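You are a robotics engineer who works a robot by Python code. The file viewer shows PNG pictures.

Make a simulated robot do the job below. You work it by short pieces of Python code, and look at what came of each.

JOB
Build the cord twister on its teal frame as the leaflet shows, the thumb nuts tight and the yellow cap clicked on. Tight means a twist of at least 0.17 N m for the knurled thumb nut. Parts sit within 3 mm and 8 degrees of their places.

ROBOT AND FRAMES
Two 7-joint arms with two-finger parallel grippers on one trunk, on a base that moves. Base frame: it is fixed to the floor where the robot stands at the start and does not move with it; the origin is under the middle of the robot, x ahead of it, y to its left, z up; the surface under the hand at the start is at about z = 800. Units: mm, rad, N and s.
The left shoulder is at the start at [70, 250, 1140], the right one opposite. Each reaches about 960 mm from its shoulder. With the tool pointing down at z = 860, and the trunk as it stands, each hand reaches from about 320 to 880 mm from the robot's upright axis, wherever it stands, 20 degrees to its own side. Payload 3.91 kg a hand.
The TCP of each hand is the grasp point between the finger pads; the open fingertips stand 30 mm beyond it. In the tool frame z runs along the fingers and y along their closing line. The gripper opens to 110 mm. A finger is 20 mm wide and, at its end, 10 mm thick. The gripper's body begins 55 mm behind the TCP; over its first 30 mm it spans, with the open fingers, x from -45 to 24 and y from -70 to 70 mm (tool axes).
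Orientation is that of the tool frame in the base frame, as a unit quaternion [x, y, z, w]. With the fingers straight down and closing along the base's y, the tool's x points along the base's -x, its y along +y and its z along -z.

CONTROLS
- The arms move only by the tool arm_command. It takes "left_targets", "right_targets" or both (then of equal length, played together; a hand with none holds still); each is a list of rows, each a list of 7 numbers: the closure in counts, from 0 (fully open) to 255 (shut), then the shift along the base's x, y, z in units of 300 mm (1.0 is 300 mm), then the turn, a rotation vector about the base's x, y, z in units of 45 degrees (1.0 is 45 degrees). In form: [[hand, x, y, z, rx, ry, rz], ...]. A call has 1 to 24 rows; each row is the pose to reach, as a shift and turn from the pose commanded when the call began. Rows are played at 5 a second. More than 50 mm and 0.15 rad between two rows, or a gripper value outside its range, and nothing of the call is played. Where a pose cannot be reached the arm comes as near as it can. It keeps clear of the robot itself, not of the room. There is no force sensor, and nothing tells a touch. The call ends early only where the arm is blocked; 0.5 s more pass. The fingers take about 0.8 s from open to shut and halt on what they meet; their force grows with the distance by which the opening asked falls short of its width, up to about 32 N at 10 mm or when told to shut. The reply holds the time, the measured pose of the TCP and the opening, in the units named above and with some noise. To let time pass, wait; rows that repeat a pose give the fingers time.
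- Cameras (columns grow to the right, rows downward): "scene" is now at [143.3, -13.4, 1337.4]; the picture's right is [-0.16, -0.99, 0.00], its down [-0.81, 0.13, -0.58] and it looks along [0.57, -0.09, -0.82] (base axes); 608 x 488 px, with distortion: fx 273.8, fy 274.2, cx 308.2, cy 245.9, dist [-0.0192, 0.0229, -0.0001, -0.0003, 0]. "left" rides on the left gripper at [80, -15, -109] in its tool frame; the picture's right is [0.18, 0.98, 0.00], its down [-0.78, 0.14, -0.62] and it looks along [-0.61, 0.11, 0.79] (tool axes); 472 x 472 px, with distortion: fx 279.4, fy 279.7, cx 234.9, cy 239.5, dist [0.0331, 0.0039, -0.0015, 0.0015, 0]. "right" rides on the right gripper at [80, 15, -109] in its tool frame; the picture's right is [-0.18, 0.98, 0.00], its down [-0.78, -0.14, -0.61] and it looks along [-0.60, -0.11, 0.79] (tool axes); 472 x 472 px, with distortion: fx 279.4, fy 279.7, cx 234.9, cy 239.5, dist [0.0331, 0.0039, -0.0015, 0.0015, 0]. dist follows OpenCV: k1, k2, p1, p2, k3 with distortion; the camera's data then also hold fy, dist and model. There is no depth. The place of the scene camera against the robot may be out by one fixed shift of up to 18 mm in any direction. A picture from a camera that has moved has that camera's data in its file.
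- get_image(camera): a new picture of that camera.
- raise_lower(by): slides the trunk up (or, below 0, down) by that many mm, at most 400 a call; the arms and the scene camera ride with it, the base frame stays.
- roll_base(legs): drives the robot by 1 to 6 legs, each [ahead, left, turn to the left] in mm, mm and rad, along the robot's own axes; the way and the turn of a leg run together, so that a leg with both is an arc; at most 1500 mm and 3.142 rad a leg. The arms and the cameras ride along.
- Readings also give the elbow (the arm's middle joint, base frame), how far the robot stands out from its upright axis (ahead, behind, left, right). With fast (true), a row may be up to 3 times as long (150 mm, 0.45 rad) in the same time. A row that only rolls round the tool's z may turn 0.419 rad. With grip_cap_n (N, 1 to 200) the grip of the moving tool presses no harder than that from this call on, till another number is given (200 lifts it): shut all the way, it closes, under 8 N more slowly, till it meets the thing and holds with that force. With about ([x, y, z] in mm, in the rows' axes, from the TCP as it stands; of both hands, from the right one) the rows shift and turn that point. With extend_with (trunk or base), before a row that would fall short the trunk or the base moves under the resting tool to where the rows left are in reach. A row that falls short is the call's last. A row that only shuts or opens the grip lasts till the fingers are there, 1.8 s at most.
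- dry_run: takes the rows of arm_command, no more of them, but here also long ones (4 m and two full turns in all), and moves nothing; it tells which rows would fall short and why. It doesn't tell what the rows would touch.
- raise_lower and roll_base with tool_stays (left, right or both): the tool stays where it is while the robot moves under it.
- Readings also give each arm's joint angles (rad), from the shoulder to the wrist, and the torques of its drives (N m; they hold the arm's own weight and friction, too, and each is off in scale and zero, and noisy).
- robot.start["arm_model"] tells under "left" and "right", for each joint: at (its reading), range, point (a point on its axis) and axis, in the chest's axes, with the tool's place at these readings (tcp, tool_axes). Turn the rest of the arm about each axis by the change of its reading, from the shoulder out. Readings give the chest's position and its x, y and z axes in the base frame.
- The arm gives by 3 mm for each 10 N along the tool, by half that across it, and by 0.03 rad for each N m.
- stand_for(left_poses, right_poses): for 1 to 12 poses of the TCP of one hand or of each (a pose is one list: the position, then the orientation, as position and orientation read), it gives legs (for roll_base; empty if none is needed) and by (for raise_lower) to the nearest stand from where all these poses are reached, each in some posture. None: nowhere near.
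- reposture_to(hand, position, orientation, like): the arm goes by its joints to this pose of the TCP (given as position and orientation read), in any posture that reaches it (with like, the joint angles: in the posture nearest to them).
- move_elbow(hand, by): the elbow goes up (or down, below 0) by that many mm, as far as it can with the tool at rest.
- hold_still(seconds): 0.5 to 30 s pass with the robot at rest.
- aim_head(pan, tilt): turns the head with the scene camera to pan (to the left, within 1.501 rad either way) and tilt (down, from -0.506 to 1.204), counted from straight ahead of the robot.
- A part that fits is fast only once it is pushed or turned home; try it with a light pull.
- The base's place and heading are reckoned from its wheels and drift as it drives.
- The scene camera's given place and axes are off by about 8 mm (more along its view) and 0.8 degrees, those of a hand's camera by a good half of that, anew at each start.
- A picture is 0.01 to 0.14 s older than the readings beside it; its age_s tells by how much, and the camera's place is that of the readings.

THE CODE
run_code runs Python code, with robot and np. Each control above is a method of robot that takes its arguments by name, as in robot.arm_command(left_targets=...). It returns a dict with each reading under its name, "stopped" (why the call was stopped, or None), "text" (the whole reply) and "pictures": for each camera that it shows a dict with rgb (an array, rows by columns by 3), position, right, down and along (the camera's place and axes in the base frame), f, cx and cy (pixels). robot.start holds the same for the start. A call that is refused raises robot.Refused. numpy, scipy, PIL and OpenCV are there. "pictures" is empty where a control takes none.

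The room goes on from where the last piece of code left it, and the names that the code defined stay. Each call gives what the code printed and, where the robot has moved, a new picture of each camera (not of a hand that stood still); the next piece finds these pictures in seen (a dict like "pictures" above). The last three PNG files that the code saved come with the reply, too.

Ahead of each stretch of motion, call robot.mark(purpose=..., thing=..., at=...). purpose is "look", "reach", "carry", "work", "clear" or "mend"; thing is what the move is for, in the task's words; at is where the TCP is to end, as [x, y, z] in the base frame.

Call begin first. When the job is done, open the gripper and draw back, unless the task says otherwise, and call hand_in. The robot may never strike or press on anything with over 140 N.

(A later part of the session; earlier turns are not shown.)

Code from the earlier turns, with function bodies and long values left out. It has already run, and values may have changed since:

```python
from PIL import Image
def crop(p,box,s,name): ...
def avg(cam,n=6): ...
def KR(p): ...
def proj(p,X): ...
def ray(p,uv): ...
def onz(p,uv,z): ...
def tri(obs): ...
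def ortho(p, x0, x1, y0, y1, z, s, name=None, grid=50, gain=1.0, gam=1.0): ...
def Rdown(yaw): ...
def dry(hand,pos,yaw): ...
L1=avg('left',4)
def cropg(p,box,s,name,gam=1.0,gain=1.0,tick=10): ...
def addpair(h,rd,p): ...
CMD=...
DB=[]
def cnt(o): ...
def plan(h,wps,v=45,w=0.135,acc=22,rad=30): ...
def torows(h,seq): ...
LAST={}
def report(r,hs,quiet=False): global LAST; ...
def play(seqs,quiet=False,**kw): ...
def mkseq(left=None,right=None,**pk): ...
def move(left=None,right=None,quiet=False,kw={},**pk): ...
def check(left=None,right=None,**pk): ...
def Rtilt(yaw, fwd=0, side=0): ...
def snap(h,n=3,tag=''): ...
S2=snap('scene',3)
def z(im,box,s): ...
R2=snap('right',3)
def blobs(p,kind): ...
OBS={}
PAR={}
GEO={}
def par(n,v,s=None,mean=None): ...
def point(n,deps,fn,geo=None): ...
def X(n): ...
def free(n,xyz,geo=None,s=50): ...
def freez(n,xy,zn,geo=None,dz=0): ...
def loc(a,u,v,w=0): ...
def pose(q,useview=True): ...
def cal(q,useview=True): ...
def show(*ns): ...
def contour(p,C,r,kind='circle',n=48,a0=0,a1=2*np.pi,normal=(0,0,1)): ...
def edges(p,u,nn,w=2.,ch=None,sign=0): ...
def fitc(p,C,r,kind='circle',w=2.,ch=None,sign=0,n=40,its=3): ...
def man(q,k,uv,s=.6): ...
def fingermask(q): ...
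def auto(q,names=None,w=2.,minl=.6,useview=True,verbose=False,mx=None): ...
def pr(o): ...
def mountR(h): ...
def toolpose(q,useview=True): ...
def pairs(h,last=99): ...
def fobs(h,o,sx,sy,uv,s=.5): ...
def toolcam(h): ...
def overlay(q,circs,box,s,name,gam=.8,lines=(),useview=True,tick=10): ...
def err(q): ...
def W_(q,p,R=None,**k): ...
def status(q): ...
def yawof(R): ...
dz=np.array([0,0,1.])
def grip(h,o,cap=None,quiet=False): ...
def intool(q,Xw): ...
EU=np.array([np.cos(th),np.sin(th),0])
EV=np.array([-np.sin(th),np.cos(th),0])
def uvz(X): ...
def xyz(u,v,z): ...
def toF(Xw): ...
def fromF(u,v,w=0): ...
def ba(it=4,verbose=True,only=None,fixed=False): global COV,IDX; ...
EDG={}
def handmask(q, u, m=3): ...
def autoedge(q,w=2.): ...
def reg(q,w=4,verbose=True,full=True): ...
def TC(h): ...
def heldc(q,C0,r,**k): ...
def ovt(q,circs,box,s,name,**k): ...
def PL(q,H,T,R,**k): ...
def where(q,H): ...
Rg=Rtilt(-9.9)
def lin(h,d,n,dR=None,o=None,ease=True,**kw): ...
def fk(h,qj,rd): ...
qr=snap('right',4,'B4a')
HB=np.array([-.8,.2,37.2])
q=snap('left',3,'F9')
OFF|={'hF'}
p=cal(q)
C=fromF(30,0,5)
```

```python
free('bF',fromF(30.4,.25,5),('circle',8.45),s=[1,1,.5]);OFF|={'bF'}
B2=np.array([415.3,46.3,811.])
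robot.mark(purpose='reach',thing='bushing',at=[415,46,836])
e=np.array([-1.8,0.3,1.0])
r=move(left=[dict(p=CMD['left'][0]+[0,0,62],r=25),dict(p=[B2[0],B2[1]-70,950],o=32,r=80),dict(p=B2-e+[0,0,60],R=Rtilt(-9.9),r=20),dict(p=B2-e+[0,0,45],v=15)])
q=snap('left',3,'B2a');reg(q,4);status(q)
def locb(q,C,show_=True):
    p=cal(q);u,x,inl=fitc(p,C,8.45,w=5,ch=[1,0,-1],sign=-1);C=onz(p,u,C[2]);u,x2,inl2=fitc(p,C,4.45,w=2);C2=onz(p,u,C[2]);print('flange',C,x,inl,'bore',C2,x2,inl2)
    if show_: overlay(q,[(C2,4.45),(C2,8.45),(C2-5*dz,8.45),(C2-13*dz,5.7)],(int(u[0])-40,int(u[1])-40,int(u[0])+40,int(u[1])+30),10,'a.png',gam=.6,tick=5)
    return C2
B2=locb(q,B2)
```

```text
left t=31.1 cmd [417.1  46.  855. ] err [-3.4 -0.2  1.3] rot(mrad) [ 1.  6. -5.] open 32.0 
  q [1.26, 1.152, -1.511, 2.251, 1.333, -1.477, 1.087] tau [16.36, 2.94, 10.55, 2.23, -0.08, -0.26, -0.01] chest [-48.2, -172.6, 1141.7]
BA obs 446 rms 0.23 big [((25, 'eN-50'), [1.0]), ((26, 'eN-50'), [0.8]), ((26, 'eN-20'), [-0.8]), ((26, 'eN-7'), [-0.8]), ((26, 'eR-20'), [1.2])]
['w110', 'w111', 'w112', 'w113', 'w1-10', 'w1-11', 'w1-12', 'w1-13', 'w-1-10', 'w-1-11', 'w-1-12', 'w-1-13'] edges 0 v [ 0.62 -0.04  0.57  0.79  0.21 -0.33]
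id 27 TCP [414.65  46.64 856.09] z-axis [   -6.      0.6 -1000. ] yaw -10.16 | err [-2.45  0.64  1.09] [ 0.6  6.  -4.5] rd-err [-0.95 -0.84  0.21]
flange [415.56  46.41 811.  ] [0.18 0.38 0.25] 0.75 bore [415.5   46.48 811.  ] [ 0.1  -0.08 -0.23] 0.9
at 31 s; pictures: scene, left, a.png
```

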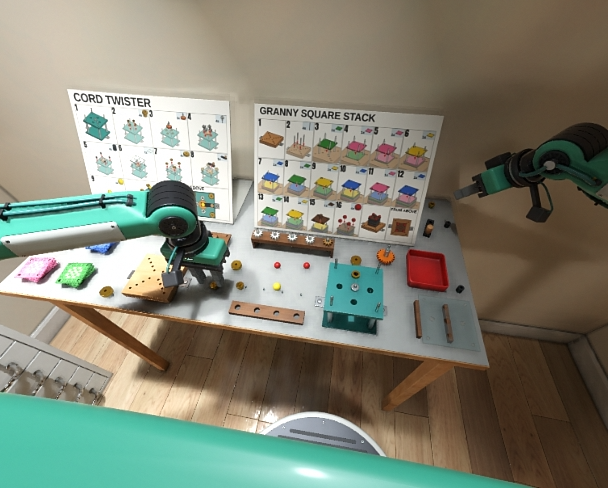

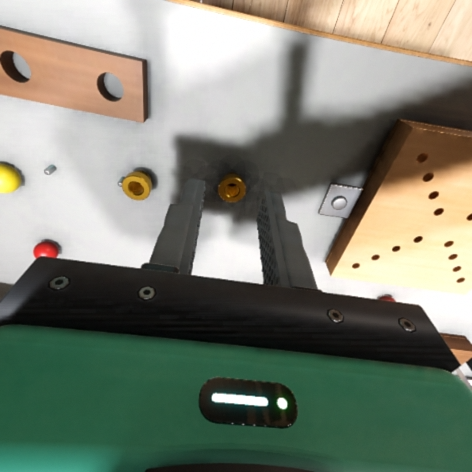

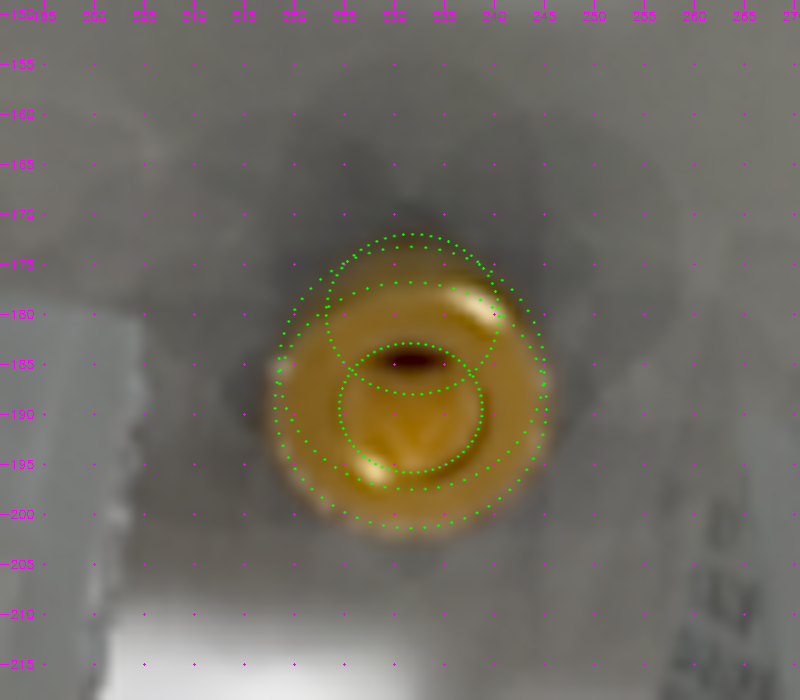

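```python
r=move(left=[W_(q,[B2[0],B2[1],836.8],Rtilt(-9.9),o=27,v=10)])
q=snap('left',2,'B2b');reg(q,3,full=False);status(q);B2b=locb(q,B2,False)
P,_=toolpose(q)
if 834.3<P[2]<837.8 and np.linalg.norm((P-B2b)[:2])<2.5:
    r=grip('left',0)
    q=snap('left',3,'B2g');reg(q,3,full=False);status(q);Cg=locb(q,B2b);print('held',intool(q,Cg))
res=ba(2,False)
for e_ in 'FLNR':
    print(e_,[round(float(np.mean([v[0]*np.sign(OBS[k][2]@(proj(cal(DB[k[0]]),X(k[1]))-proj(cal(DB[k[0]]),fromF(0,0)))) for k,v in res.items() if k[1]=='e%s%d'%(e_,t)] or [9])),2) for t in (-50,-33,-20,-7,7,20,33,50)])
for n in ('hF','hL','hN','hR','boss','rb3','rb4','yb'): print(n,np.mean([v for k,v in res.items() if k[1]==n and 15<=k[0]<=26],0))
```

```text
left t=32.1 cmd [417.96  45.83 835.71] err [-2.76  1.27  1.59] rot(mrad) [ 1.  6. -0.] open 26.9 
  q [1.223, 1.147, -1.529, 2.238, 1.283, -1.443, 1.094] tau [15.57, 3.44, 10.15, 2.41, -0.1, -0.11, -0.06] chest [-48.2, -172.6, 1141.7]
['w110', 'w1-10', 'w1-11', 'w1-12', 'w-1-10', 'w-1-11', 'w-1-12', 'w-1-13'] edges 0 v [ 0.14  0.18  0.25  0.67 -0.2   0.61]
id 28 TCP [415.07  47.21 836.13] z-axis [    0.9     1.9 -1000. ] yaw -9.73 | err [-2.89  1.38  0.41] [ 2.4  5.1 -1.6] rd-err [ 0.13 -0.11  1.17]
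flange [415.45  46.54 811.  ] [ 0.11 -0.08  0.37] 0.9 bore [415.41  46.69 811.  ] [ 0.28 -0.06 -0.14] 0.8
left t=32.7 cmd [417.96  45.83 835.71] err [-1.96  0.37  0.89] rot(mrad) [ 1.  8. -0.] open 15.6 
  q [1.225, 1.145, -1.529, 2.234, 1.285, -1.445, 1.093] tau [16.1, 3.33, 10.31, 2.53, -0.04, -0.19, -0.03] chest [-48.2, -172.7, 1141.7]
['w110', 'w1-10', 'w1-11', 'w1-12', 'w1-13', 'w-1-10', 'w-1-11', 'w-1-12', 'w-1-13'] edges 0 v [ 0.47  0.23  0.82  0.2   0.47 -0.36]
id 29 TCP [416.19  46.98 836.  ] z-axis [   -1.7     3.6 -1000. ] yaw -9.7 | err [-1.77  1.15  0.29] [ 4.1  7.6 -1. ] rd-err [-0.19 -0.78  0.6 ]
flange [416.29  47.08 811.  ] [0.68 1.36 0.38] 0.525 bore [416.61  47.24 811.  ] [ 0.28  0.5  -0.32] 0.725
held [-0.43  0.24 25.  ]
F [-0.12, -0.11, -0.0, -0.01, 0.0, -0.07, -0.11, -0.07]
L [0.08, 0.02, 0.0, -0.02, -0.1, -0.19, -0.13, -0.25]
N [-0.9, 0.49, 0.53, 0.51, 0.42, 9.0, 9.0, 9.0]
R [9.0, -0.16, -0.48, -0.16, -0.1, 0.01, -0.03, -0.0]
hF [-0.24  0.4 ]
hL [0.02 0.28]
hN [-0.07  0.14]
hR [-0.23  0.35]
boss [ 0.02 -0.06]
rb3 [0.03 0.01]
rb4 [-0.01 -0.02]
yb [-0.01  0.01]
at 33 s; pictures: scene, left, a.png
```

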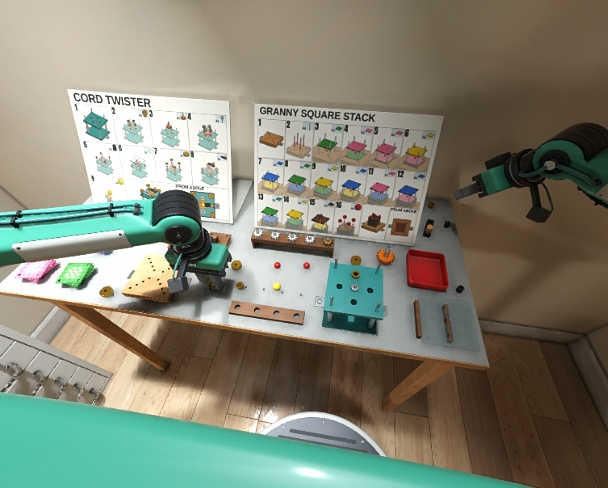

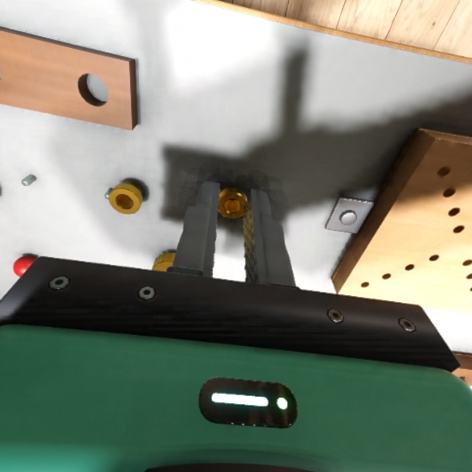

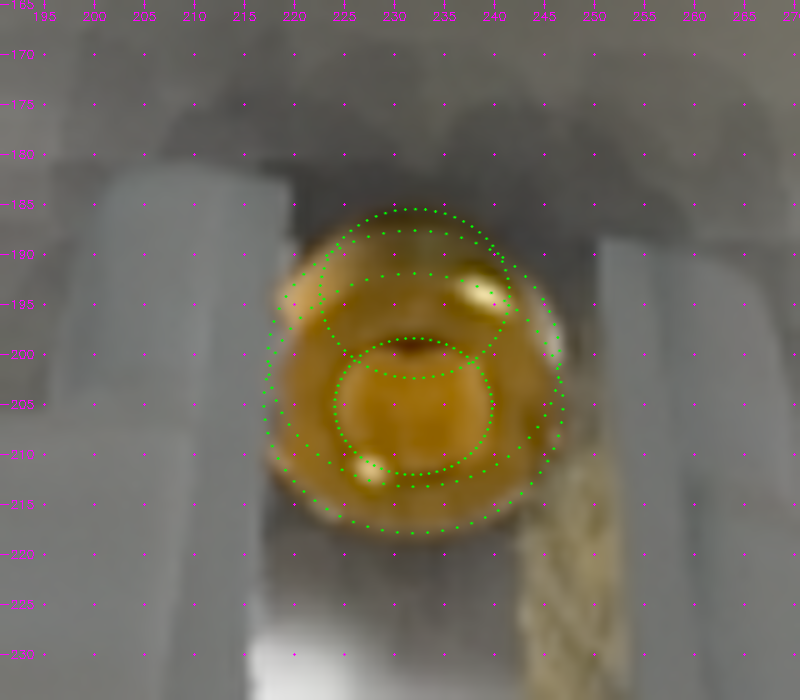

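```python
for k,v in list(OBS.items()):
    if k[1] in EDG: OBS[k]=(v[0],.5,v[2])
_ae=autoedge
def autoedge(q,w=2.):
    n=_ae(q,w)
    for k in EDG:
        if (q['id'],k) in OBS: v=OBS[(q['id'],k)];OBS[(q['id'],k)]=(v[0],.5,v[2])
    return n
for k in ('hF','hL','hN','hR'): GEO[k]=('circle',6.25)
ba(2,False)
HB=np.array([-.5,.2,37.8])
eF=np.array([-1.7,.3,.9])
T=fromF(-30,0,6)-Rg.apply(HB)-eF
robot.mark(purpose='carry',thing='bushing',at=T.round().tolist())
r=move(left=[dict(p=CMD['left'][0]+[0,-10,130],r=70),dict(p=T+[0,0,45],R=Rg,r=25),dict(p=T+[0,0,14],r=0),dict(p=T,v=6)])
OFF|={'hN'};OFF-={'bF'}
q=snap('left',2,'N1');reg(q,3);status(q);print('bottom in F',toF(where(q,HB)),heldc(q,np.array([-.5,.2,25]),4.45))
b=overlay(q,[(X('hN'),6.25),(where(q,HB),5.7),(where(q,HB-12.8*dz),8.45)],(200,165,265,230),10,'a.png',gam=.6,tick=5)
```

```text
left t=36.6 cmd [ 335.22 -254.43  919.49] err [-1.72  0.33  3.41] rot(mrad) [-2. -2.  5.] open 15.6 
  q [1.449, 0.286, -1.538, 2.096, 1.463, -1.628, 1.792] tau [22.99, 0.05, 11.87, 1.08, 0.01, -0.15, -0.12] chest [-48.3, -174.0, 1140.3]
BA obs 475 rms 0.241 big []
['rb3', 'rb4', 'yb'] edges 9 v [-1.53  0.2  -0.04 -0.42 -1.85 -0.47]
id 30 TCP [ 334.19 -254.16  921.37] z-axis [    2.6    -0.6 -1000. ] yaw -9.75 | err [-1.04  0.26  1.88] [-0.6 -2.6  2.6] rd-err [-0.69  0.06  1.53]
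bottom in F [-29.16  -0.04   6.92] (array([-0.73,  0.12, 25.  ]), array([-0.2 ,  0.32,  0.63]), np.float64(0.8))
at 37 s; pictures: scene, left, a.png
```

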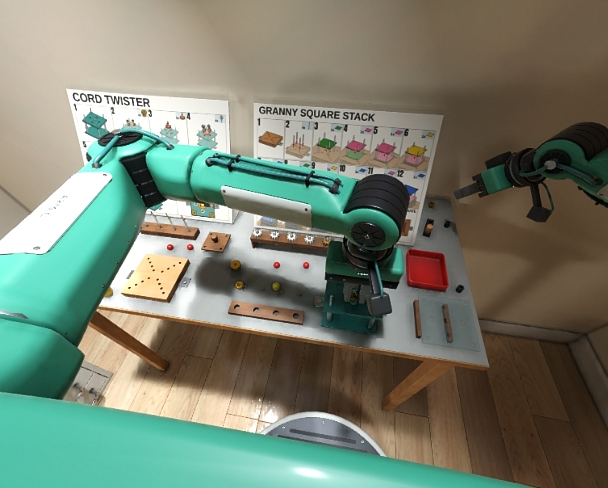

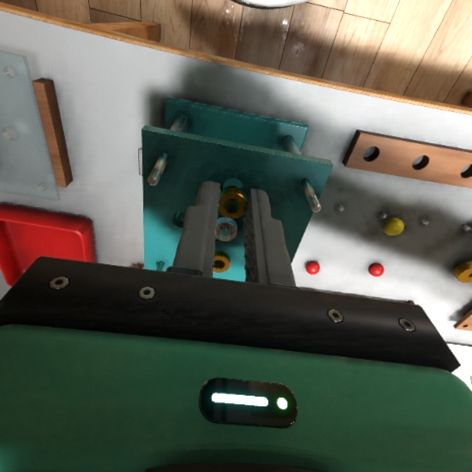

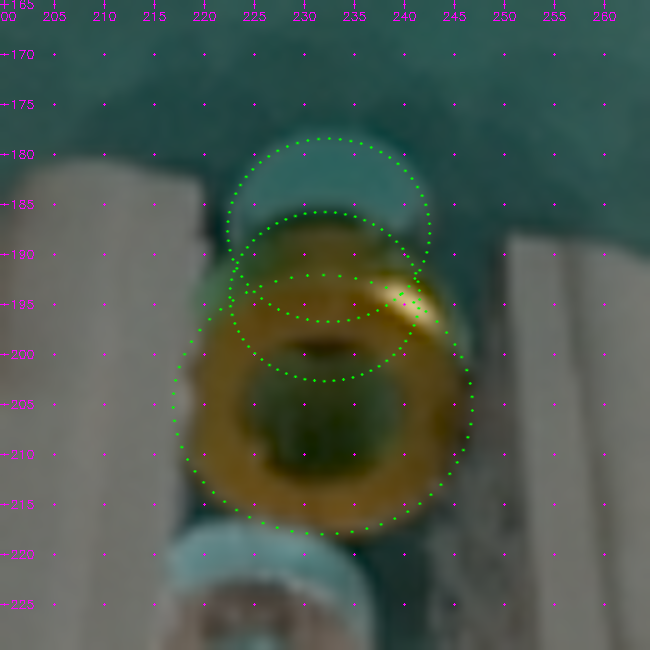

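```python
def force(h,r=None,ref=None):
    r=r or LAST;P,R,J=fk(h,r[h+'_joint angles'],r);dt=np.array(ref[h+'_joint torques'])-np.array(r[h+'_joint torques'])
    sg=np.array([.5,.4,.3,.3,.12,.1,.06]);A=(J[:3].T/1000)/sg[:,None];return np.linalg.lstsq(A,dt/sg,rcond=None)[0]
def look(h,H,tag='',n=2,full=False):
    global q
    q=snap(h,n,tag);reg(q,3,verbose=False,full=full);w=toF(where(q,H));P,R=toolpose(q);e,eR=err(q)
    print(tag,'id',q['id'],'in F',w,'tilt',(R.apply([0,0,1])[:2]*1000).round(0),'yaw %.1f'%yawof(R),'err',e,'marks',sum(k[0]==q['id'] for k in OBS),'open',q['rd'][2],'tau',LAST[h+'_joint torques'][:4]);return w
def stepF(h,w,tgt,n,gain=1.,**k):
    d=np.array(tgt,float)-w;d[:2]*=gain;return lin(h,fromF(*d)-fromF(0,0,0),n,ease=False,quiet=True,**k)
w=toF(where(q,HB))
stepF('left',w,[-29.8,0,1.2],3);w=look('left',HB,'N2')
if np.hypot(w[0]+29.8,w[1])<.6:
    stepF('left',w,[-29.8,0,-2.5],3,gain=.6);w=look('left',HB,'N3')
b=overlay(q,[(X('hN'),6.25),(where(q,HB),5.7),(where(q,HB-12.8*dz),8.45)],(200,165,265,230),10,'a.png',gam=.6,tick=5)
```

```text
N2 id 31 in F [-29.92   0.74  -0.1 ] tilt [2. 0.] yaw -9.6 err [-1.01  0.97  0.58] marks 11 open 15.6 tau [22.79, 0.01, 11.46, 1.37]
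at 38 s; pictures: scene, left, a.png
```

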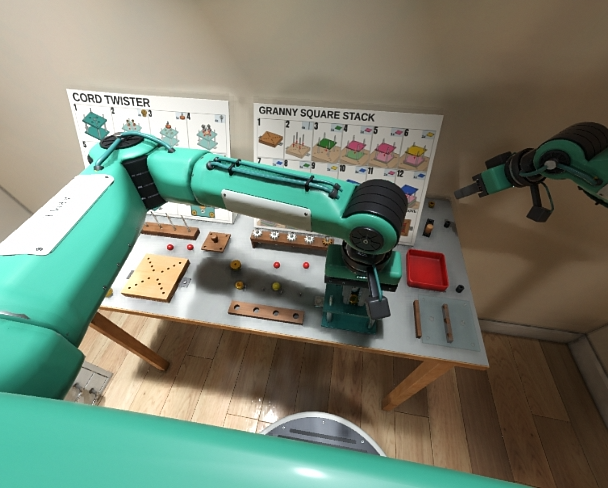

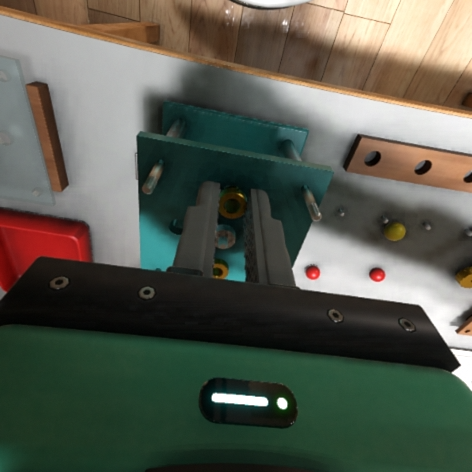

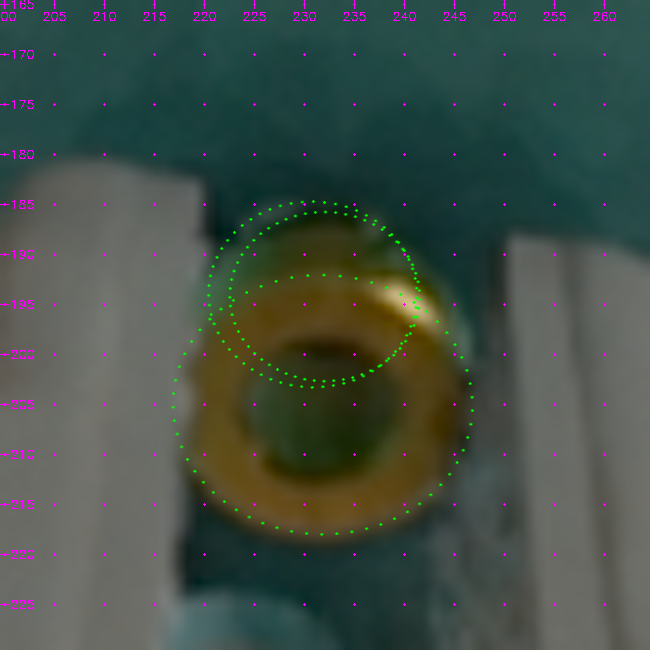

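```python
stepF('left',w,[-29.8,0,-2.2],2);w=look('left',HB,'N3')
if w[2]<-1.4:
    stepF('left',w,[w[0],w[1],-6.6],3);w=look('left',HB,'N4')
    if w[2]<-5.3:
        r=grip('left',27,quiet=True);w=look('left',HB,'N5')
        p=cal(q);C=fromF(-30,0,5);u,x,inl=fitc(p,C,8.45,w=3,ch=[1,0,-1],sign=-1);print(x,inl,toF(onz(p,u,C[2])))
b=overlay(q,[(fromF(-30,0,5),8.45),(fromF(-30,0,0),8.45)],(200,165,265,230),10,'a.png',gam=.6,tick=5)
```

```text
N3 id 32 in F [-29.37   0.11  -1.35] tilt [2. 0.] yaw -9.8 err [-0.56  1.02  1.43] marks 12 open 15.6 tau [22.83, 0.12, 11.28, 0.94]
at 38 s; pictures: scene, a.png
```

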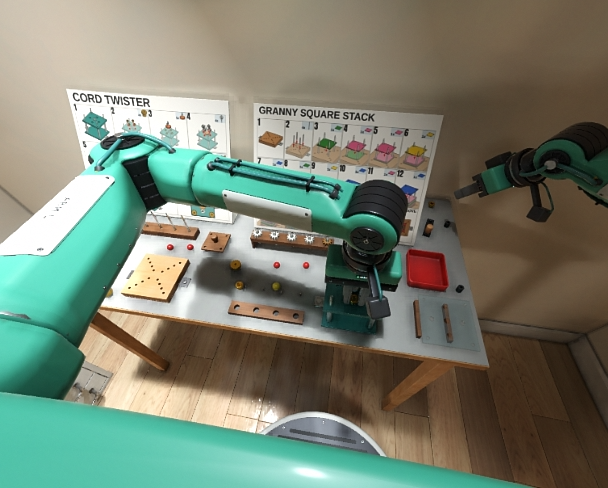

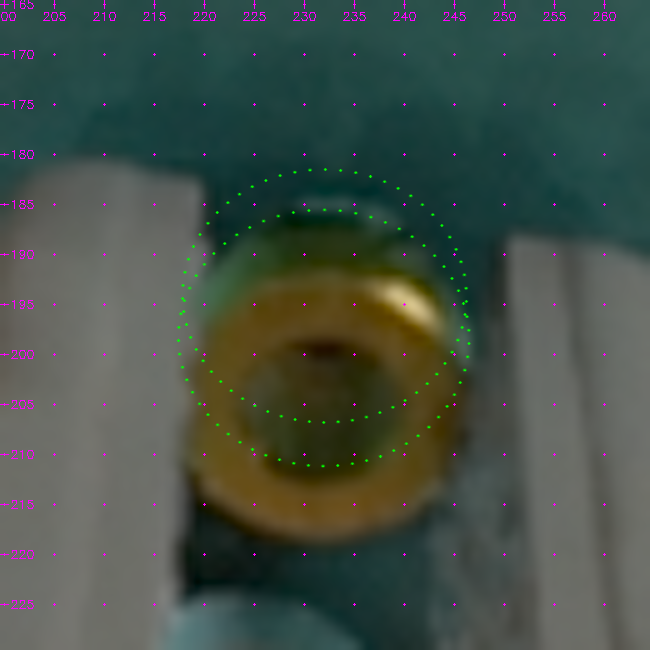

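```python
stepF('left',w,[-29.8,0.1,-4],2);w=look('left',HB,'N3')
if w[2]<-2.6:
    stepF('left',w,[w[0],w[1],-6.8],2);w=look('left',HB,'N4')
    if w[2]<-5.3:
        r=grip('left',27,quiet=True);w=look('left',HB,'N5')
        p=cal(q);C=fromF(-30,0,5);u,x,inl=fitc(p,C,8.45,w=3,ch=[1,0,-1],sign=-1);print(x,inl,toF(onz(p,u,C[2])))
b=overlay(q,[(fromF(-30,0,5),8.45),(fromF(-30,0,0),8.45)],(200,165,265,230),10,'a.png',gam=.6,tick=5)
```

```text
N3 id 33 in F [-29.44  -0.03  -3.95] tilt [2. 1.] yaw -9.7 err [-0.24  0.8   1.48] marks 11 open 15.6 tau [22.12, -0.33, 10.93, 1.29]
N4 id 34 in F [-29.7    0.05  -6.73] tilt [-2.  3.] yaw -9.9 err [-0.34  0.84  1.56] marks 9 open 15.6 tau [20.8, -1.04, 10.35, 2.32]
N5 id 35 in F [-30.71  -0.29  -7.28] tilt [-1.  2.] yaw -10.0 err [-1.43  0.73  1.  ] marks 8 open 26.4 tau [21.59, -0.18, 10.84, 1.16]
[-0.17  0.6  -0.03] 0.85 [-29.6   -0.03   5.  ]
at 40 s; pictures: scene, left, a.png
```

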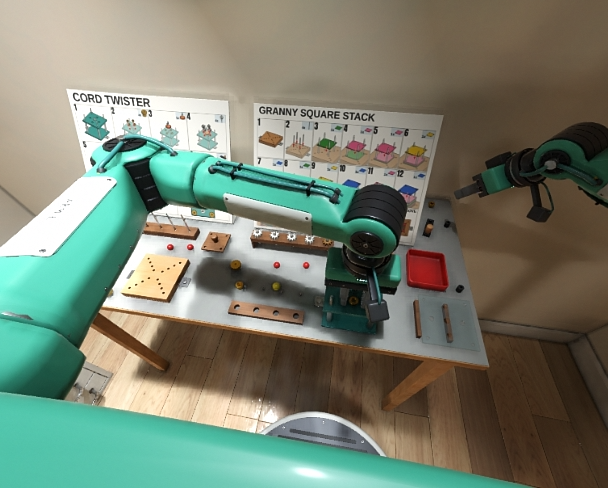

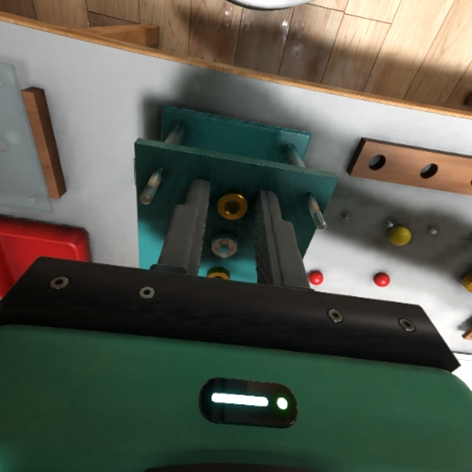

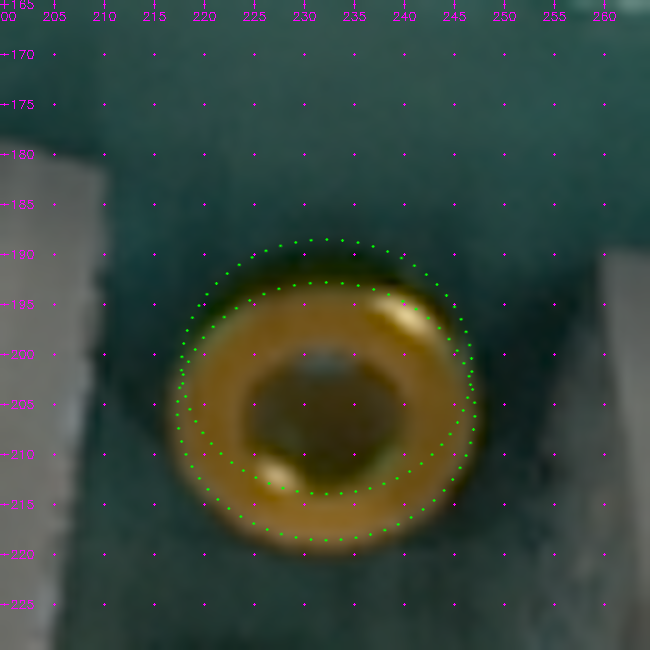

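```python
free('bN',fromF(-29.6,0,5),('circle',8.45),s=[1,1,.5])
p=cal(DB[27]);C=onz(p,(135.5,187),811);u,x,inl=fitc(p,C,4.45,w=3);B3=onz(p,u,811);print(B3,inl,onz(cal(L1),(224.3,56),811))
Rq=Rtilt(80.1)
robot.mark(purpose='reach',thing='bushing',at=[414,-13,836])
wl=[dict(p=CMD['left'][0]+[0,0,65],r=25),dict(p=[B3[0]-15,B3[1]-50,950],o=32,R=Rtilt(62),r=60),dict(p=B3-e+[0,0,60],R=Rq,r=20),dict(p=B3-e+[0,0,45],v=15)]
r=check(left=wl)
if 'every row' in r['text']:
    r=move(left=wl)
    q=snap('left',3,'B3a');reg(q,4);status(q);B3=locb(q,B3);show('c_left','F')
```

```text
[414.83 -13.17 811.  ] 0.85 [413.81 -13.1  811.  ]
16 rows: every row is in reach
left t=44.5 cmd [416.63 -13.47 855.  ] err [ 1.57 -1.03  3.2 ] rot(mrad) [-4. -1. -4.] open 32.1 
  q [1.299, 0.984, -1.531, 2.231, 1.333, -1.511, 2.801] tau [18.83, 1.95, 10.59, 1.82, -0.07, -0.22, -0.03] chest [-47.8, -171.0, 1136.5]
BA obs 528 rms 0.235 big []
['rb3', 'yb'] edges 0 v [-0.02  0.39 -0.02 -0.28  0.12 -0.31]
id 36 TCP [416.78 -15.24 857.21] z-axis [    1.1    -3.5 -1000. ] yaw 79.94 | err [ 0.15 -1.76  2.21] [-3.5 -1.1 -2.8] rd-err [1.42 0.74 0.99]
flange [413.94 -13.27 811.  ] [ 1.42 -0.13  0.61] 0.7 bore [413.91 -12.74 811.  ] [ 0.04  0.76 -0.08] 0.6
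c_left [ 1.8   1.69 -1.8   2.07  1.37 -2.32] +- [0.28 0.56 0.84 0.82 0.64 0.65]
F [ 363.86 -259.12  876.25   -9.88] +- [0.34 0.27 1.01 0.04]
at 45 s; pictures: scene, left, a.png
```

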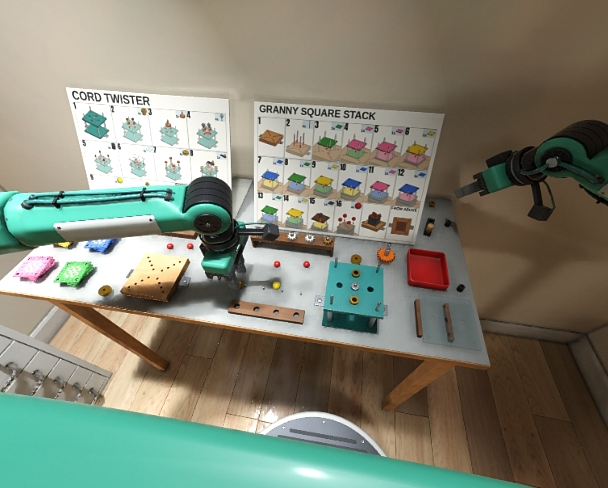

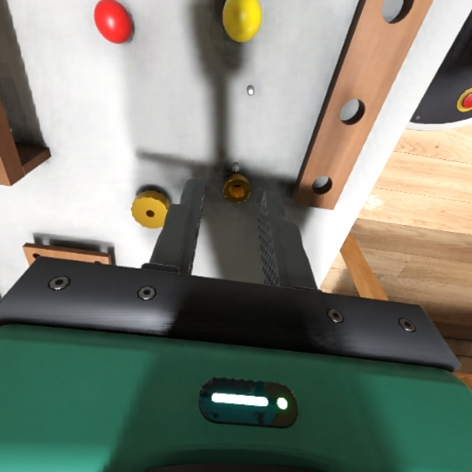

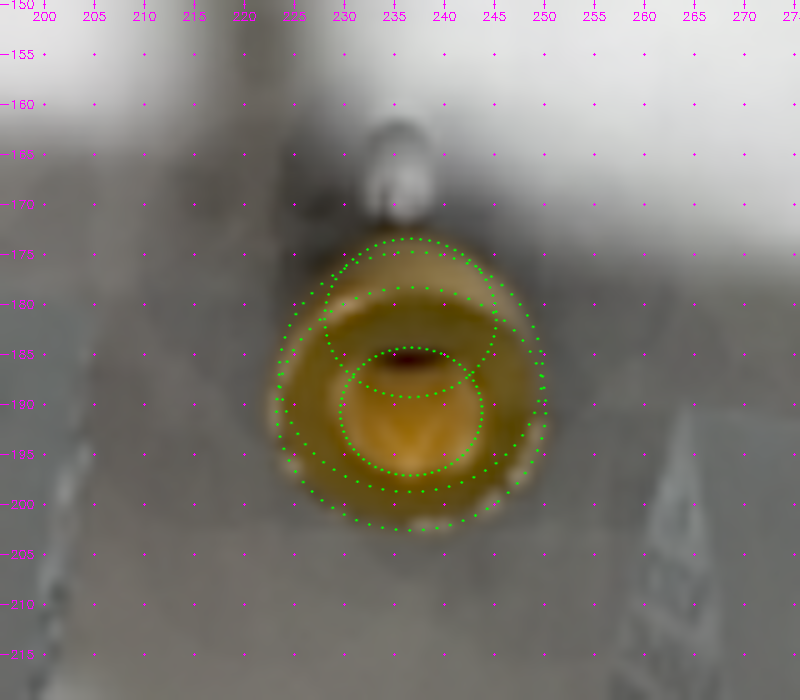

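```python
r=move(left=[W_(q,[B3[0],B3[1],837],Rq,o=27,v=10)])
q=snap('left',2,'B3b');reg(q,3,full=False);status(q);B3b=locb(q,B3,False)
P,_=toolpose(q)
if 834.3<P[2]<837.8 and np.linalg.norm((P-B3b)[:2])<2.5:
    r=grip('left',0)
    q=snap('left',3,'B3g');reg(q,3,full=False);status(q);Cg=locb(q,B3b);print('held',intool(q,Cg))
```

```text
left t=45.8 cmd [413.76 -10.98 834.79] err [-1.06 -0.52  2.01] rot(mrad) [-6.  2. -1.] open 27.7 
  q [1.258, 0.991, -1.55, 2.227, 1.286, -1.484, 2.803] tau [18.44, 2.26, 10.43, 2.65, 0.02, -0.24, -0.1] chest [-47.8, -171.0, 1136.5]
no marks
id 37 TCP [411.88 -10.43 836.71] z-axis [   -0.7    -1.6 -1000. ] yaw 80.14 | err [-1.88  0.55  1.92] [-5.1 -0.4 -2.1] rd-err [ 0.82 -1.07  0.09]
flange [413.29 -14.43 811.  ] [ 1.09 -2.67 -0.88] 0.425 bore [414.14 -14.45 811.  ] [-1.52 -0.04 -0.04] 0.35
at 46 s; pictures: scene, left
```

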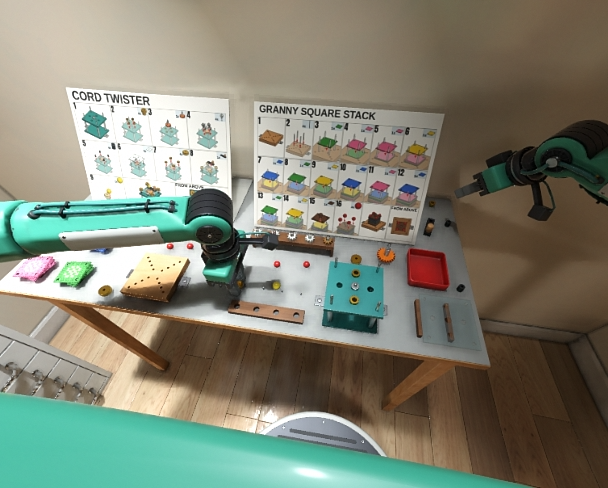

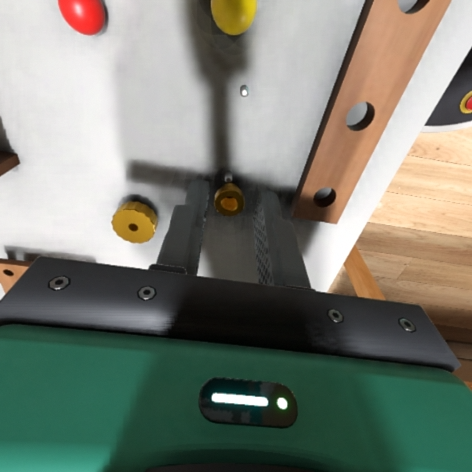

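```python
r=lin('left',[1.6,-2.6,-0.4],2,o=24,quiet=True)
r=grip('left',0)
q=snap('left',3,'B3g');reg(q,3,full=False);status(q);Cg=locb(q,B3);print('held',intool(q,Cg))
```

```text
left t=47.2 cmd [415.36 -13.58 834.39] err [-2.76 -0.62  1.31] rot(mrad) [-5.  3. -1.] open 15.4 
  q [1.257, 0.983, -1.55, 2.222, 1.286, -1.485, 2.805] tau [18.25, 2.31, 10.59, 2.09, -0.11, -0.2, -0.02] chest [-47.8, -171.0, 1136.5]
no marks
id 38 TCP [413.75 -13.86 834.49] z-axis [   -3.     -1.9 -1000. ] yaw 80.19 | err [-1.61 -0.28  0.1 ] [-5.4  1.9 -1.2] rd-err [-1.15 -0.34  1.21]
flange [413.82 -12.64 811.  ] [ 0.16  0.17 -0.11] 0.5 bore [413.67 -12.35 811.  ] [ 0.26  0.44 -0.  ] 0.6
held [-1.53  0.27 23.49]
at 47 s; pictures: scene, left, a.png
```

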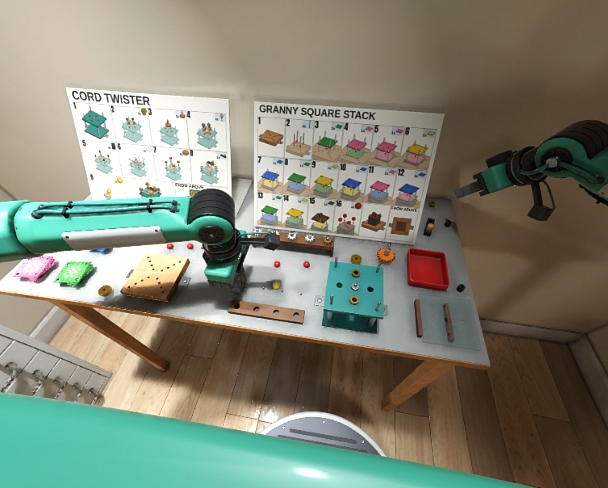

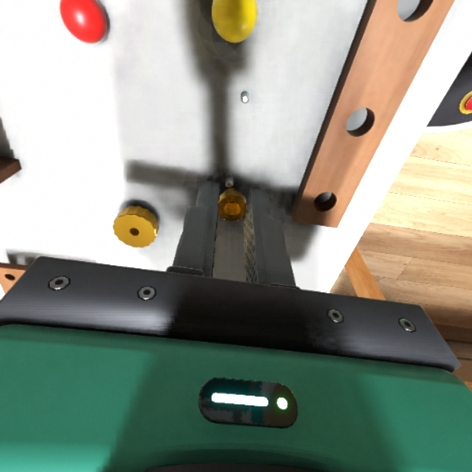

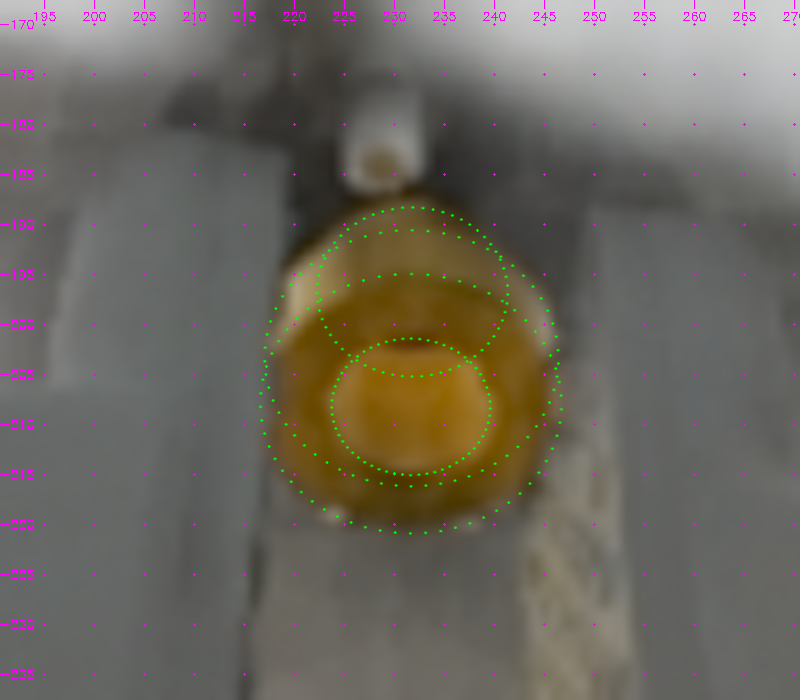

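```python
HB=np.array([-1.4,.2,36.4]);Rh=Rtilt(48)
eF=np.array([-1.2,.5,1.2])
T=fromF(0,30,6)-Rh.apply(HB)-eF
robot.mark(purpose='carry',thing='bushing',at=T.round().tolist())
wl=[dict(p=CMD['left'][0]+[0,-10,130],r=70,R=Rtilt(70)),dict(p=T+[0,0,45],R=Rh,r=25),dict(p=T+[0,0,14],r=0),dict(p=T,v=6)]
r=check(left=wl)
if 'every row' in r['text']:
    r=move(left=wl)
    OFF|={'hL'}
    q=snap('left',2,'L1');reg(q,3);status(q);w=toF(where(q,HB));print('bottom in F',w,heldc(q,np.array([-1.4,.2,23.6]),4.45))
    b=overlay(q,[(X('hL'),6.25),(where(q,HB),5.7),(where(q,HB-12.8*dz),8.45)],(200,165,265,230),10,'a.png',gam=.6,tick=5)
```

```text
12 rows: every row is in reach
left t=50.4 cmd [ 369.42 -231.24  917.45] err [-2.82 -2.76  1.25] rot(mrad) [-3.  3. -2.] open 15.4 
  q [1.442, 0.368, -1.518, 2.075, 1.464, -1.63, 2.693] tau [23.99, 0.17, 11.54, 0.79, -0.03, -0.17, -0.08] chest [-47.5, -172.9, 1136.9]
BA obs 553 rms 0.235 big []
['hR', 'boss', 'bF', 'bN'] edges 21 v [ 0.17 -0.8   0.71  0.4   0.12  0.33]
id 39 TCP [ 366.68 -233.08  918.21] z-axis [   -3.8    -4.5 -1000. ] yaw 47.84 | err [-2.75 -1.84  0.76] [-4.5  3.8 -2.7] rd-err [-0.08 -0.92  0.49]
bottom in F [-1.26 27.2   5.59] (array([-1.72, -0.34, 23.6 ]), array([-1.04,  0.34,  0.03]), np.float64(0.725))
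at 50 s; pictures: scene, left, a.png
```

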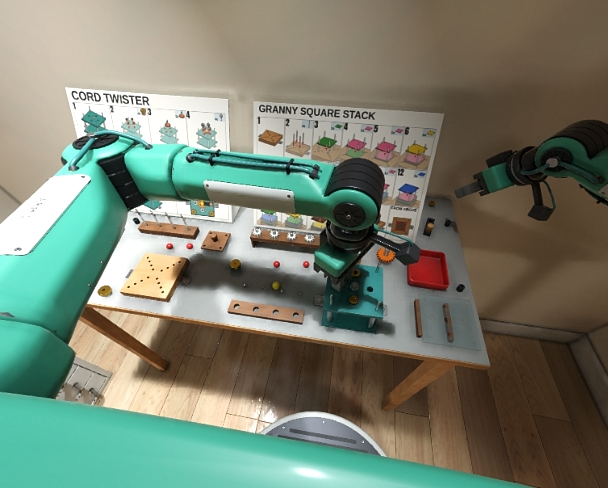

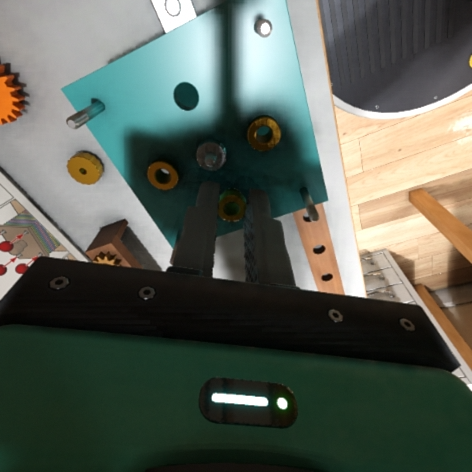

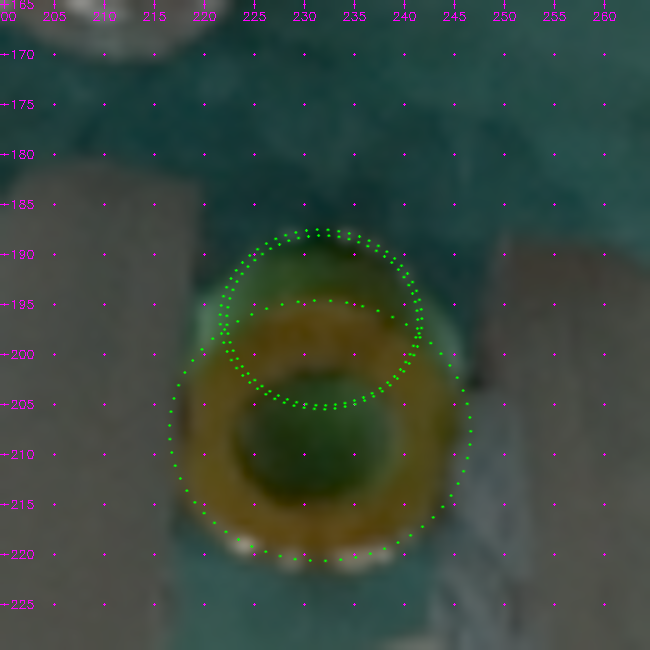

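```python
HB=np.array([-1.6,0,36.4]);w=toF(where(q,HB));print(w)
stepF('left',w,[0,30,2.5],3,gain=.35);w=look('left',HB,'L2');print(LAST['left_joint angles'])
```

```text
[-0.98 27.26  5.59]
L2 id 40 in F [ 0.44 30.57  2.57] tilt [-2. -5.] yaw 47.9 err [-1.33  0.3   0.82] marks 24 open 15.4 tau [23.09, 0.25, 11.44, 1.22]
[1.436, 0.377, -1.522, 2.077, 1.459, -1.627, 2.686]
at 51 s; pictures: scene, left
```

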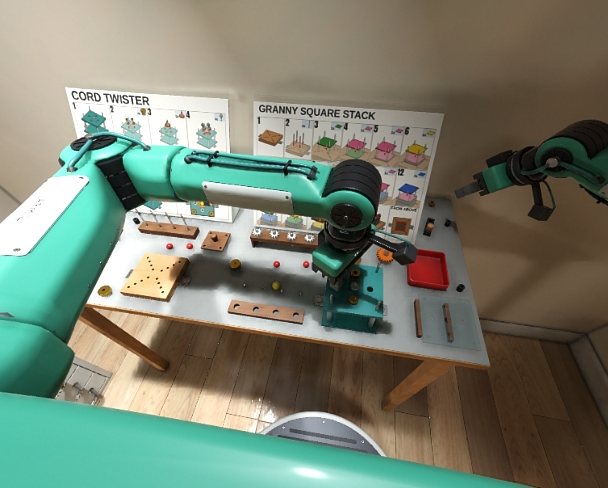

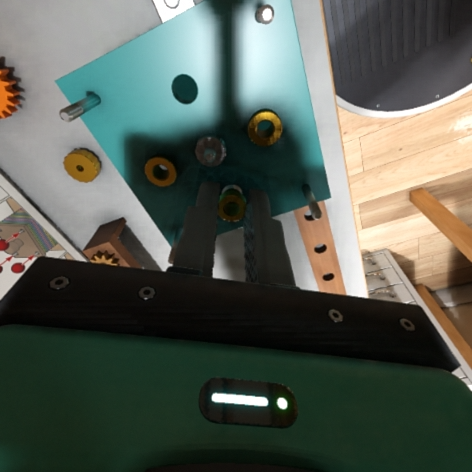

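```python
stepF('left',w,[0,30,-2.3],3,gain=.8);w=look('left',HB,'L3')
if w[2]<-1.3:
    stepF('left',w,[0,30,-5.2],2,gain=.5);w=look('left',HB,'L4')
    if w[2]<-4:
        r=grip('left',26,quiet=True);w=look('left',HB,'L5')
        p=cal(q);C=fromF(0,30,5);u,x,inl=fitc(p,C,8.45,w=3,ch=[1,0,-1],sign=-1);print(x,inl,toF(onz(p,u,C[2])))
b=overlay(q,[(fromF(0,30,5),8.45),(fromF(0,30,0),8.45)],(200,165,265,230),10,'a.png',gam=.6,tick=5)
```

```text
L3 id 41 in F [ 1.01 30.13 -0.68] tilt [-2. -3.] yaw 47.9 err [-0.43  0.11  2.43] marks 25 open 15.4 tau [23.68, 0.29, 11.7, 0.09]
at 52 s; pictures: scene, left, a.png
```

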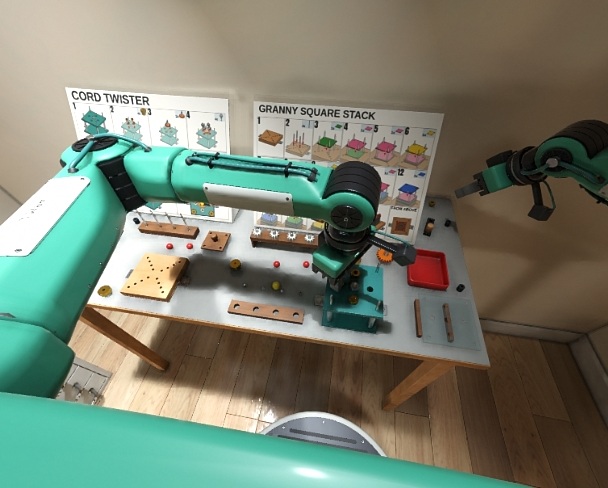

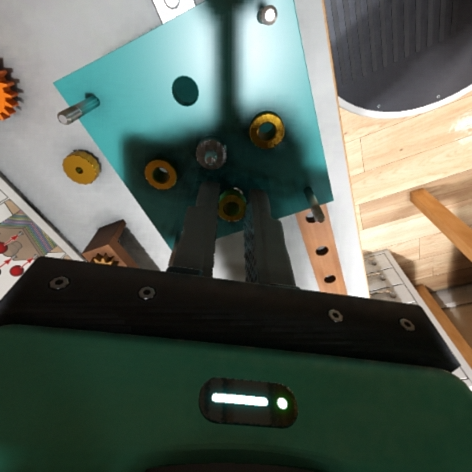

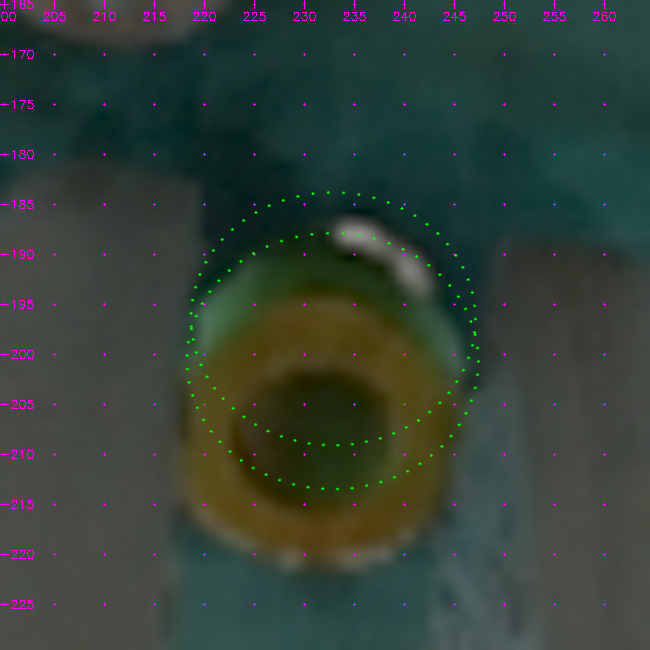

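```python
r=lin('left',-0.9*EU-0.1*EV+[0,0,-1.],2,quiet=True,ease=False);w=look('left',HB,'L3')
if w[2]<-1.5:
    stepF('left',w,[0,30,-5.2],2,gain=.5);w=look('left',HB,'L4')
    if w[2]<-4:
        r=grip('left',26,quiet=True);w=look('left',HB,'L5')
        p=cal(q);C=fromF(0,30,5);u,x,inl=fitc(p,C,8.45,w=3,ch=[1,0,-1],sign=-1);print(x,inl,toF(onz(p,u,C[2])))
b=overlay(q,[(fromF(0,30,5),8.45),(fromF(0,30,0),8.45)],(200,165,265,230),10,'a.png',gam=.6,tick=5)
```

```text
L3 id 42 in F [ 0.87 29.79 -2.24] tilt [-2. -4.] yaw 47.9 err [ 0.27 -0.22  1.88] marks 23 open 15.4 tau [23.44, -0.19, 11.64, 0.84]
L4 id 43 in F [-0.36 29.61 -5.31] tilt [-3. -2.] yaw 47.8 err [-0.52 -0.45  1.77] marks 22 open 15.4 tau [22.82, -0.05, 11.06, 1.53]
L5 id 44 in F [-0.68 29.5  -5.3 ] tilt [-2. -1.] yaw 47.8 err [-0.89 -0.54  1.77] marks 24 open 25.7 tau [22.4, 0.36, 10.55, 0.97]
[ 0.03 -0.53  0.13] 0.775 [-0.15 29.68  5.  ]
at 54 s; pictures: scene, left, a.png
```

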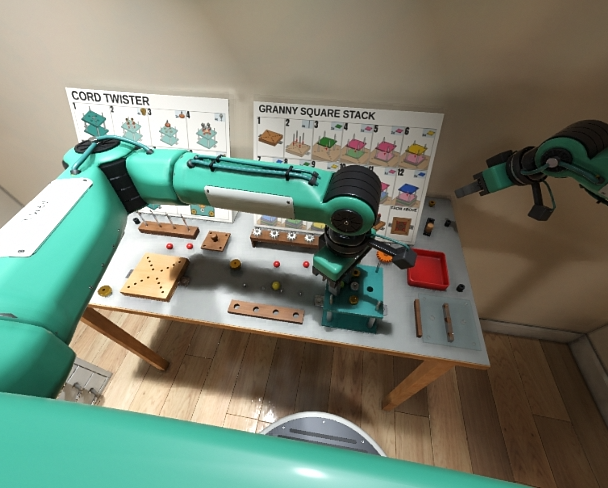

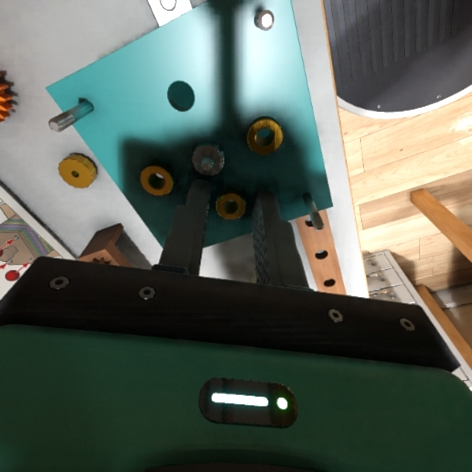

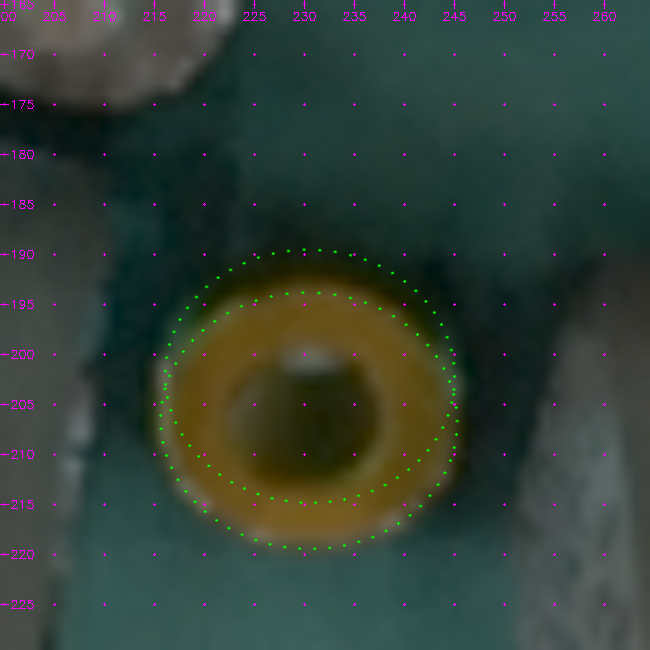

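```python
free('bL',fromF(-.15,29.7,5),('circle',8.45),s=[1,1,.5])
def onplane(p,uv,P0,n):
    c,v=ray(p,uv);return c+v*((np.array(P0)-c)@n)/(v@n)
P,R=toolpose(R2);pS=cal(S2)
for nm,uv in {'rail BL':(441,134),'rail BR':(555,140),'rail TL':(445,119),'rail TR':(558,123),'green TL':(452,88),'green TR':(572,96),'green BR':(563,120)}.items():
    print(nm,R.inv().apply(onplane(pS,uv,P+R.apply([24,0,0]),R.apply([1,0,0]))-P))
# left hand seen now from the scene camera
S3=snap('scene',3)
Pl,Rl=toolpose(q);Pr,Rr=toolpose(qr)
def boxlines(P,R,x,y,z):
    c=lambda a,b,d:P+R.apply([x[a],y[b],z[d]])
    return [[c(0,0,0),c(1,0,0),c(1,1,0),c(0,1,0),c(0,0,0)],[c(0,0,1),c(1,0,1),c(1,1,1),c(0,1,1),c(0,0,1)]]+[[c(a,b,0),c(a,b,1)] for a in (0,1) for b in (0,1)]
a=overlay(S3,[],(295,205,425,305),6,None,gam=.6,lines=boxlines(Pl,Rl,(-45,24),(-58,58),(-55,-105)))
b=overlay(S3,[],(445,130,575,230),6,None,gam=.6,lines=boxlines(Pr,Rr,(-45,24),(-58,58),(-55,-105)))
Image.fromarray(np.hstack([a,b])).save('a.png')
p=cal(qr)
print('board edge',[uvz(onplane(p,uv,xyz(0,-341,0),EV)) for uv in ((472,5),(430,120),(393,278))])
pL=cal(DB[15]);pL1=cal(L1)
for a,b in (((320.5,273),(109.5,144.5)),((358.5,278),(140.3,151))): print('pinion top',tri([(pL,a),(pL1,b)]))
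print([onz(pL1,a,850) for a in ((109.5,144),(141,150),(171,156),(201,162))])
```

```text
rail BL [ 24.    55.02 -55.86]
rail BR [ 24.   -63.57 -56.37]
rail TL [ 24.    56.92 -73.05]
rail TR [ 24.   -54.41 -74.54]
green TL [  24.     61.63 -104.14]
green TR [  24.    -49.06 -100.17]
green BR [ 24.   -56.85 -77.71]
board edge [array([ 599.47, -341.  ,  834.21]), array([ 630.09, -341.  ,  875.15]), array([ 675.44, -341.  ,  953.5 ])]
pinion top (array([ 518.34, -173.1 ,  848.33]), [[0.2, -0.3], [-0.1, 0.2]])
pinion top (array([ 525.82, -131.64,  848.27]), [[-0.0, 0.0], [0.0, -0.0]])
[array([ 516.72, -171.92,  850.  ]), array([ 523.71, -129.81,  850.  ]), array([531.11, -88.47, 850.  ]), array([538.84, -45.85, 850.  ])]
at 54 s; pictures: a.png
```

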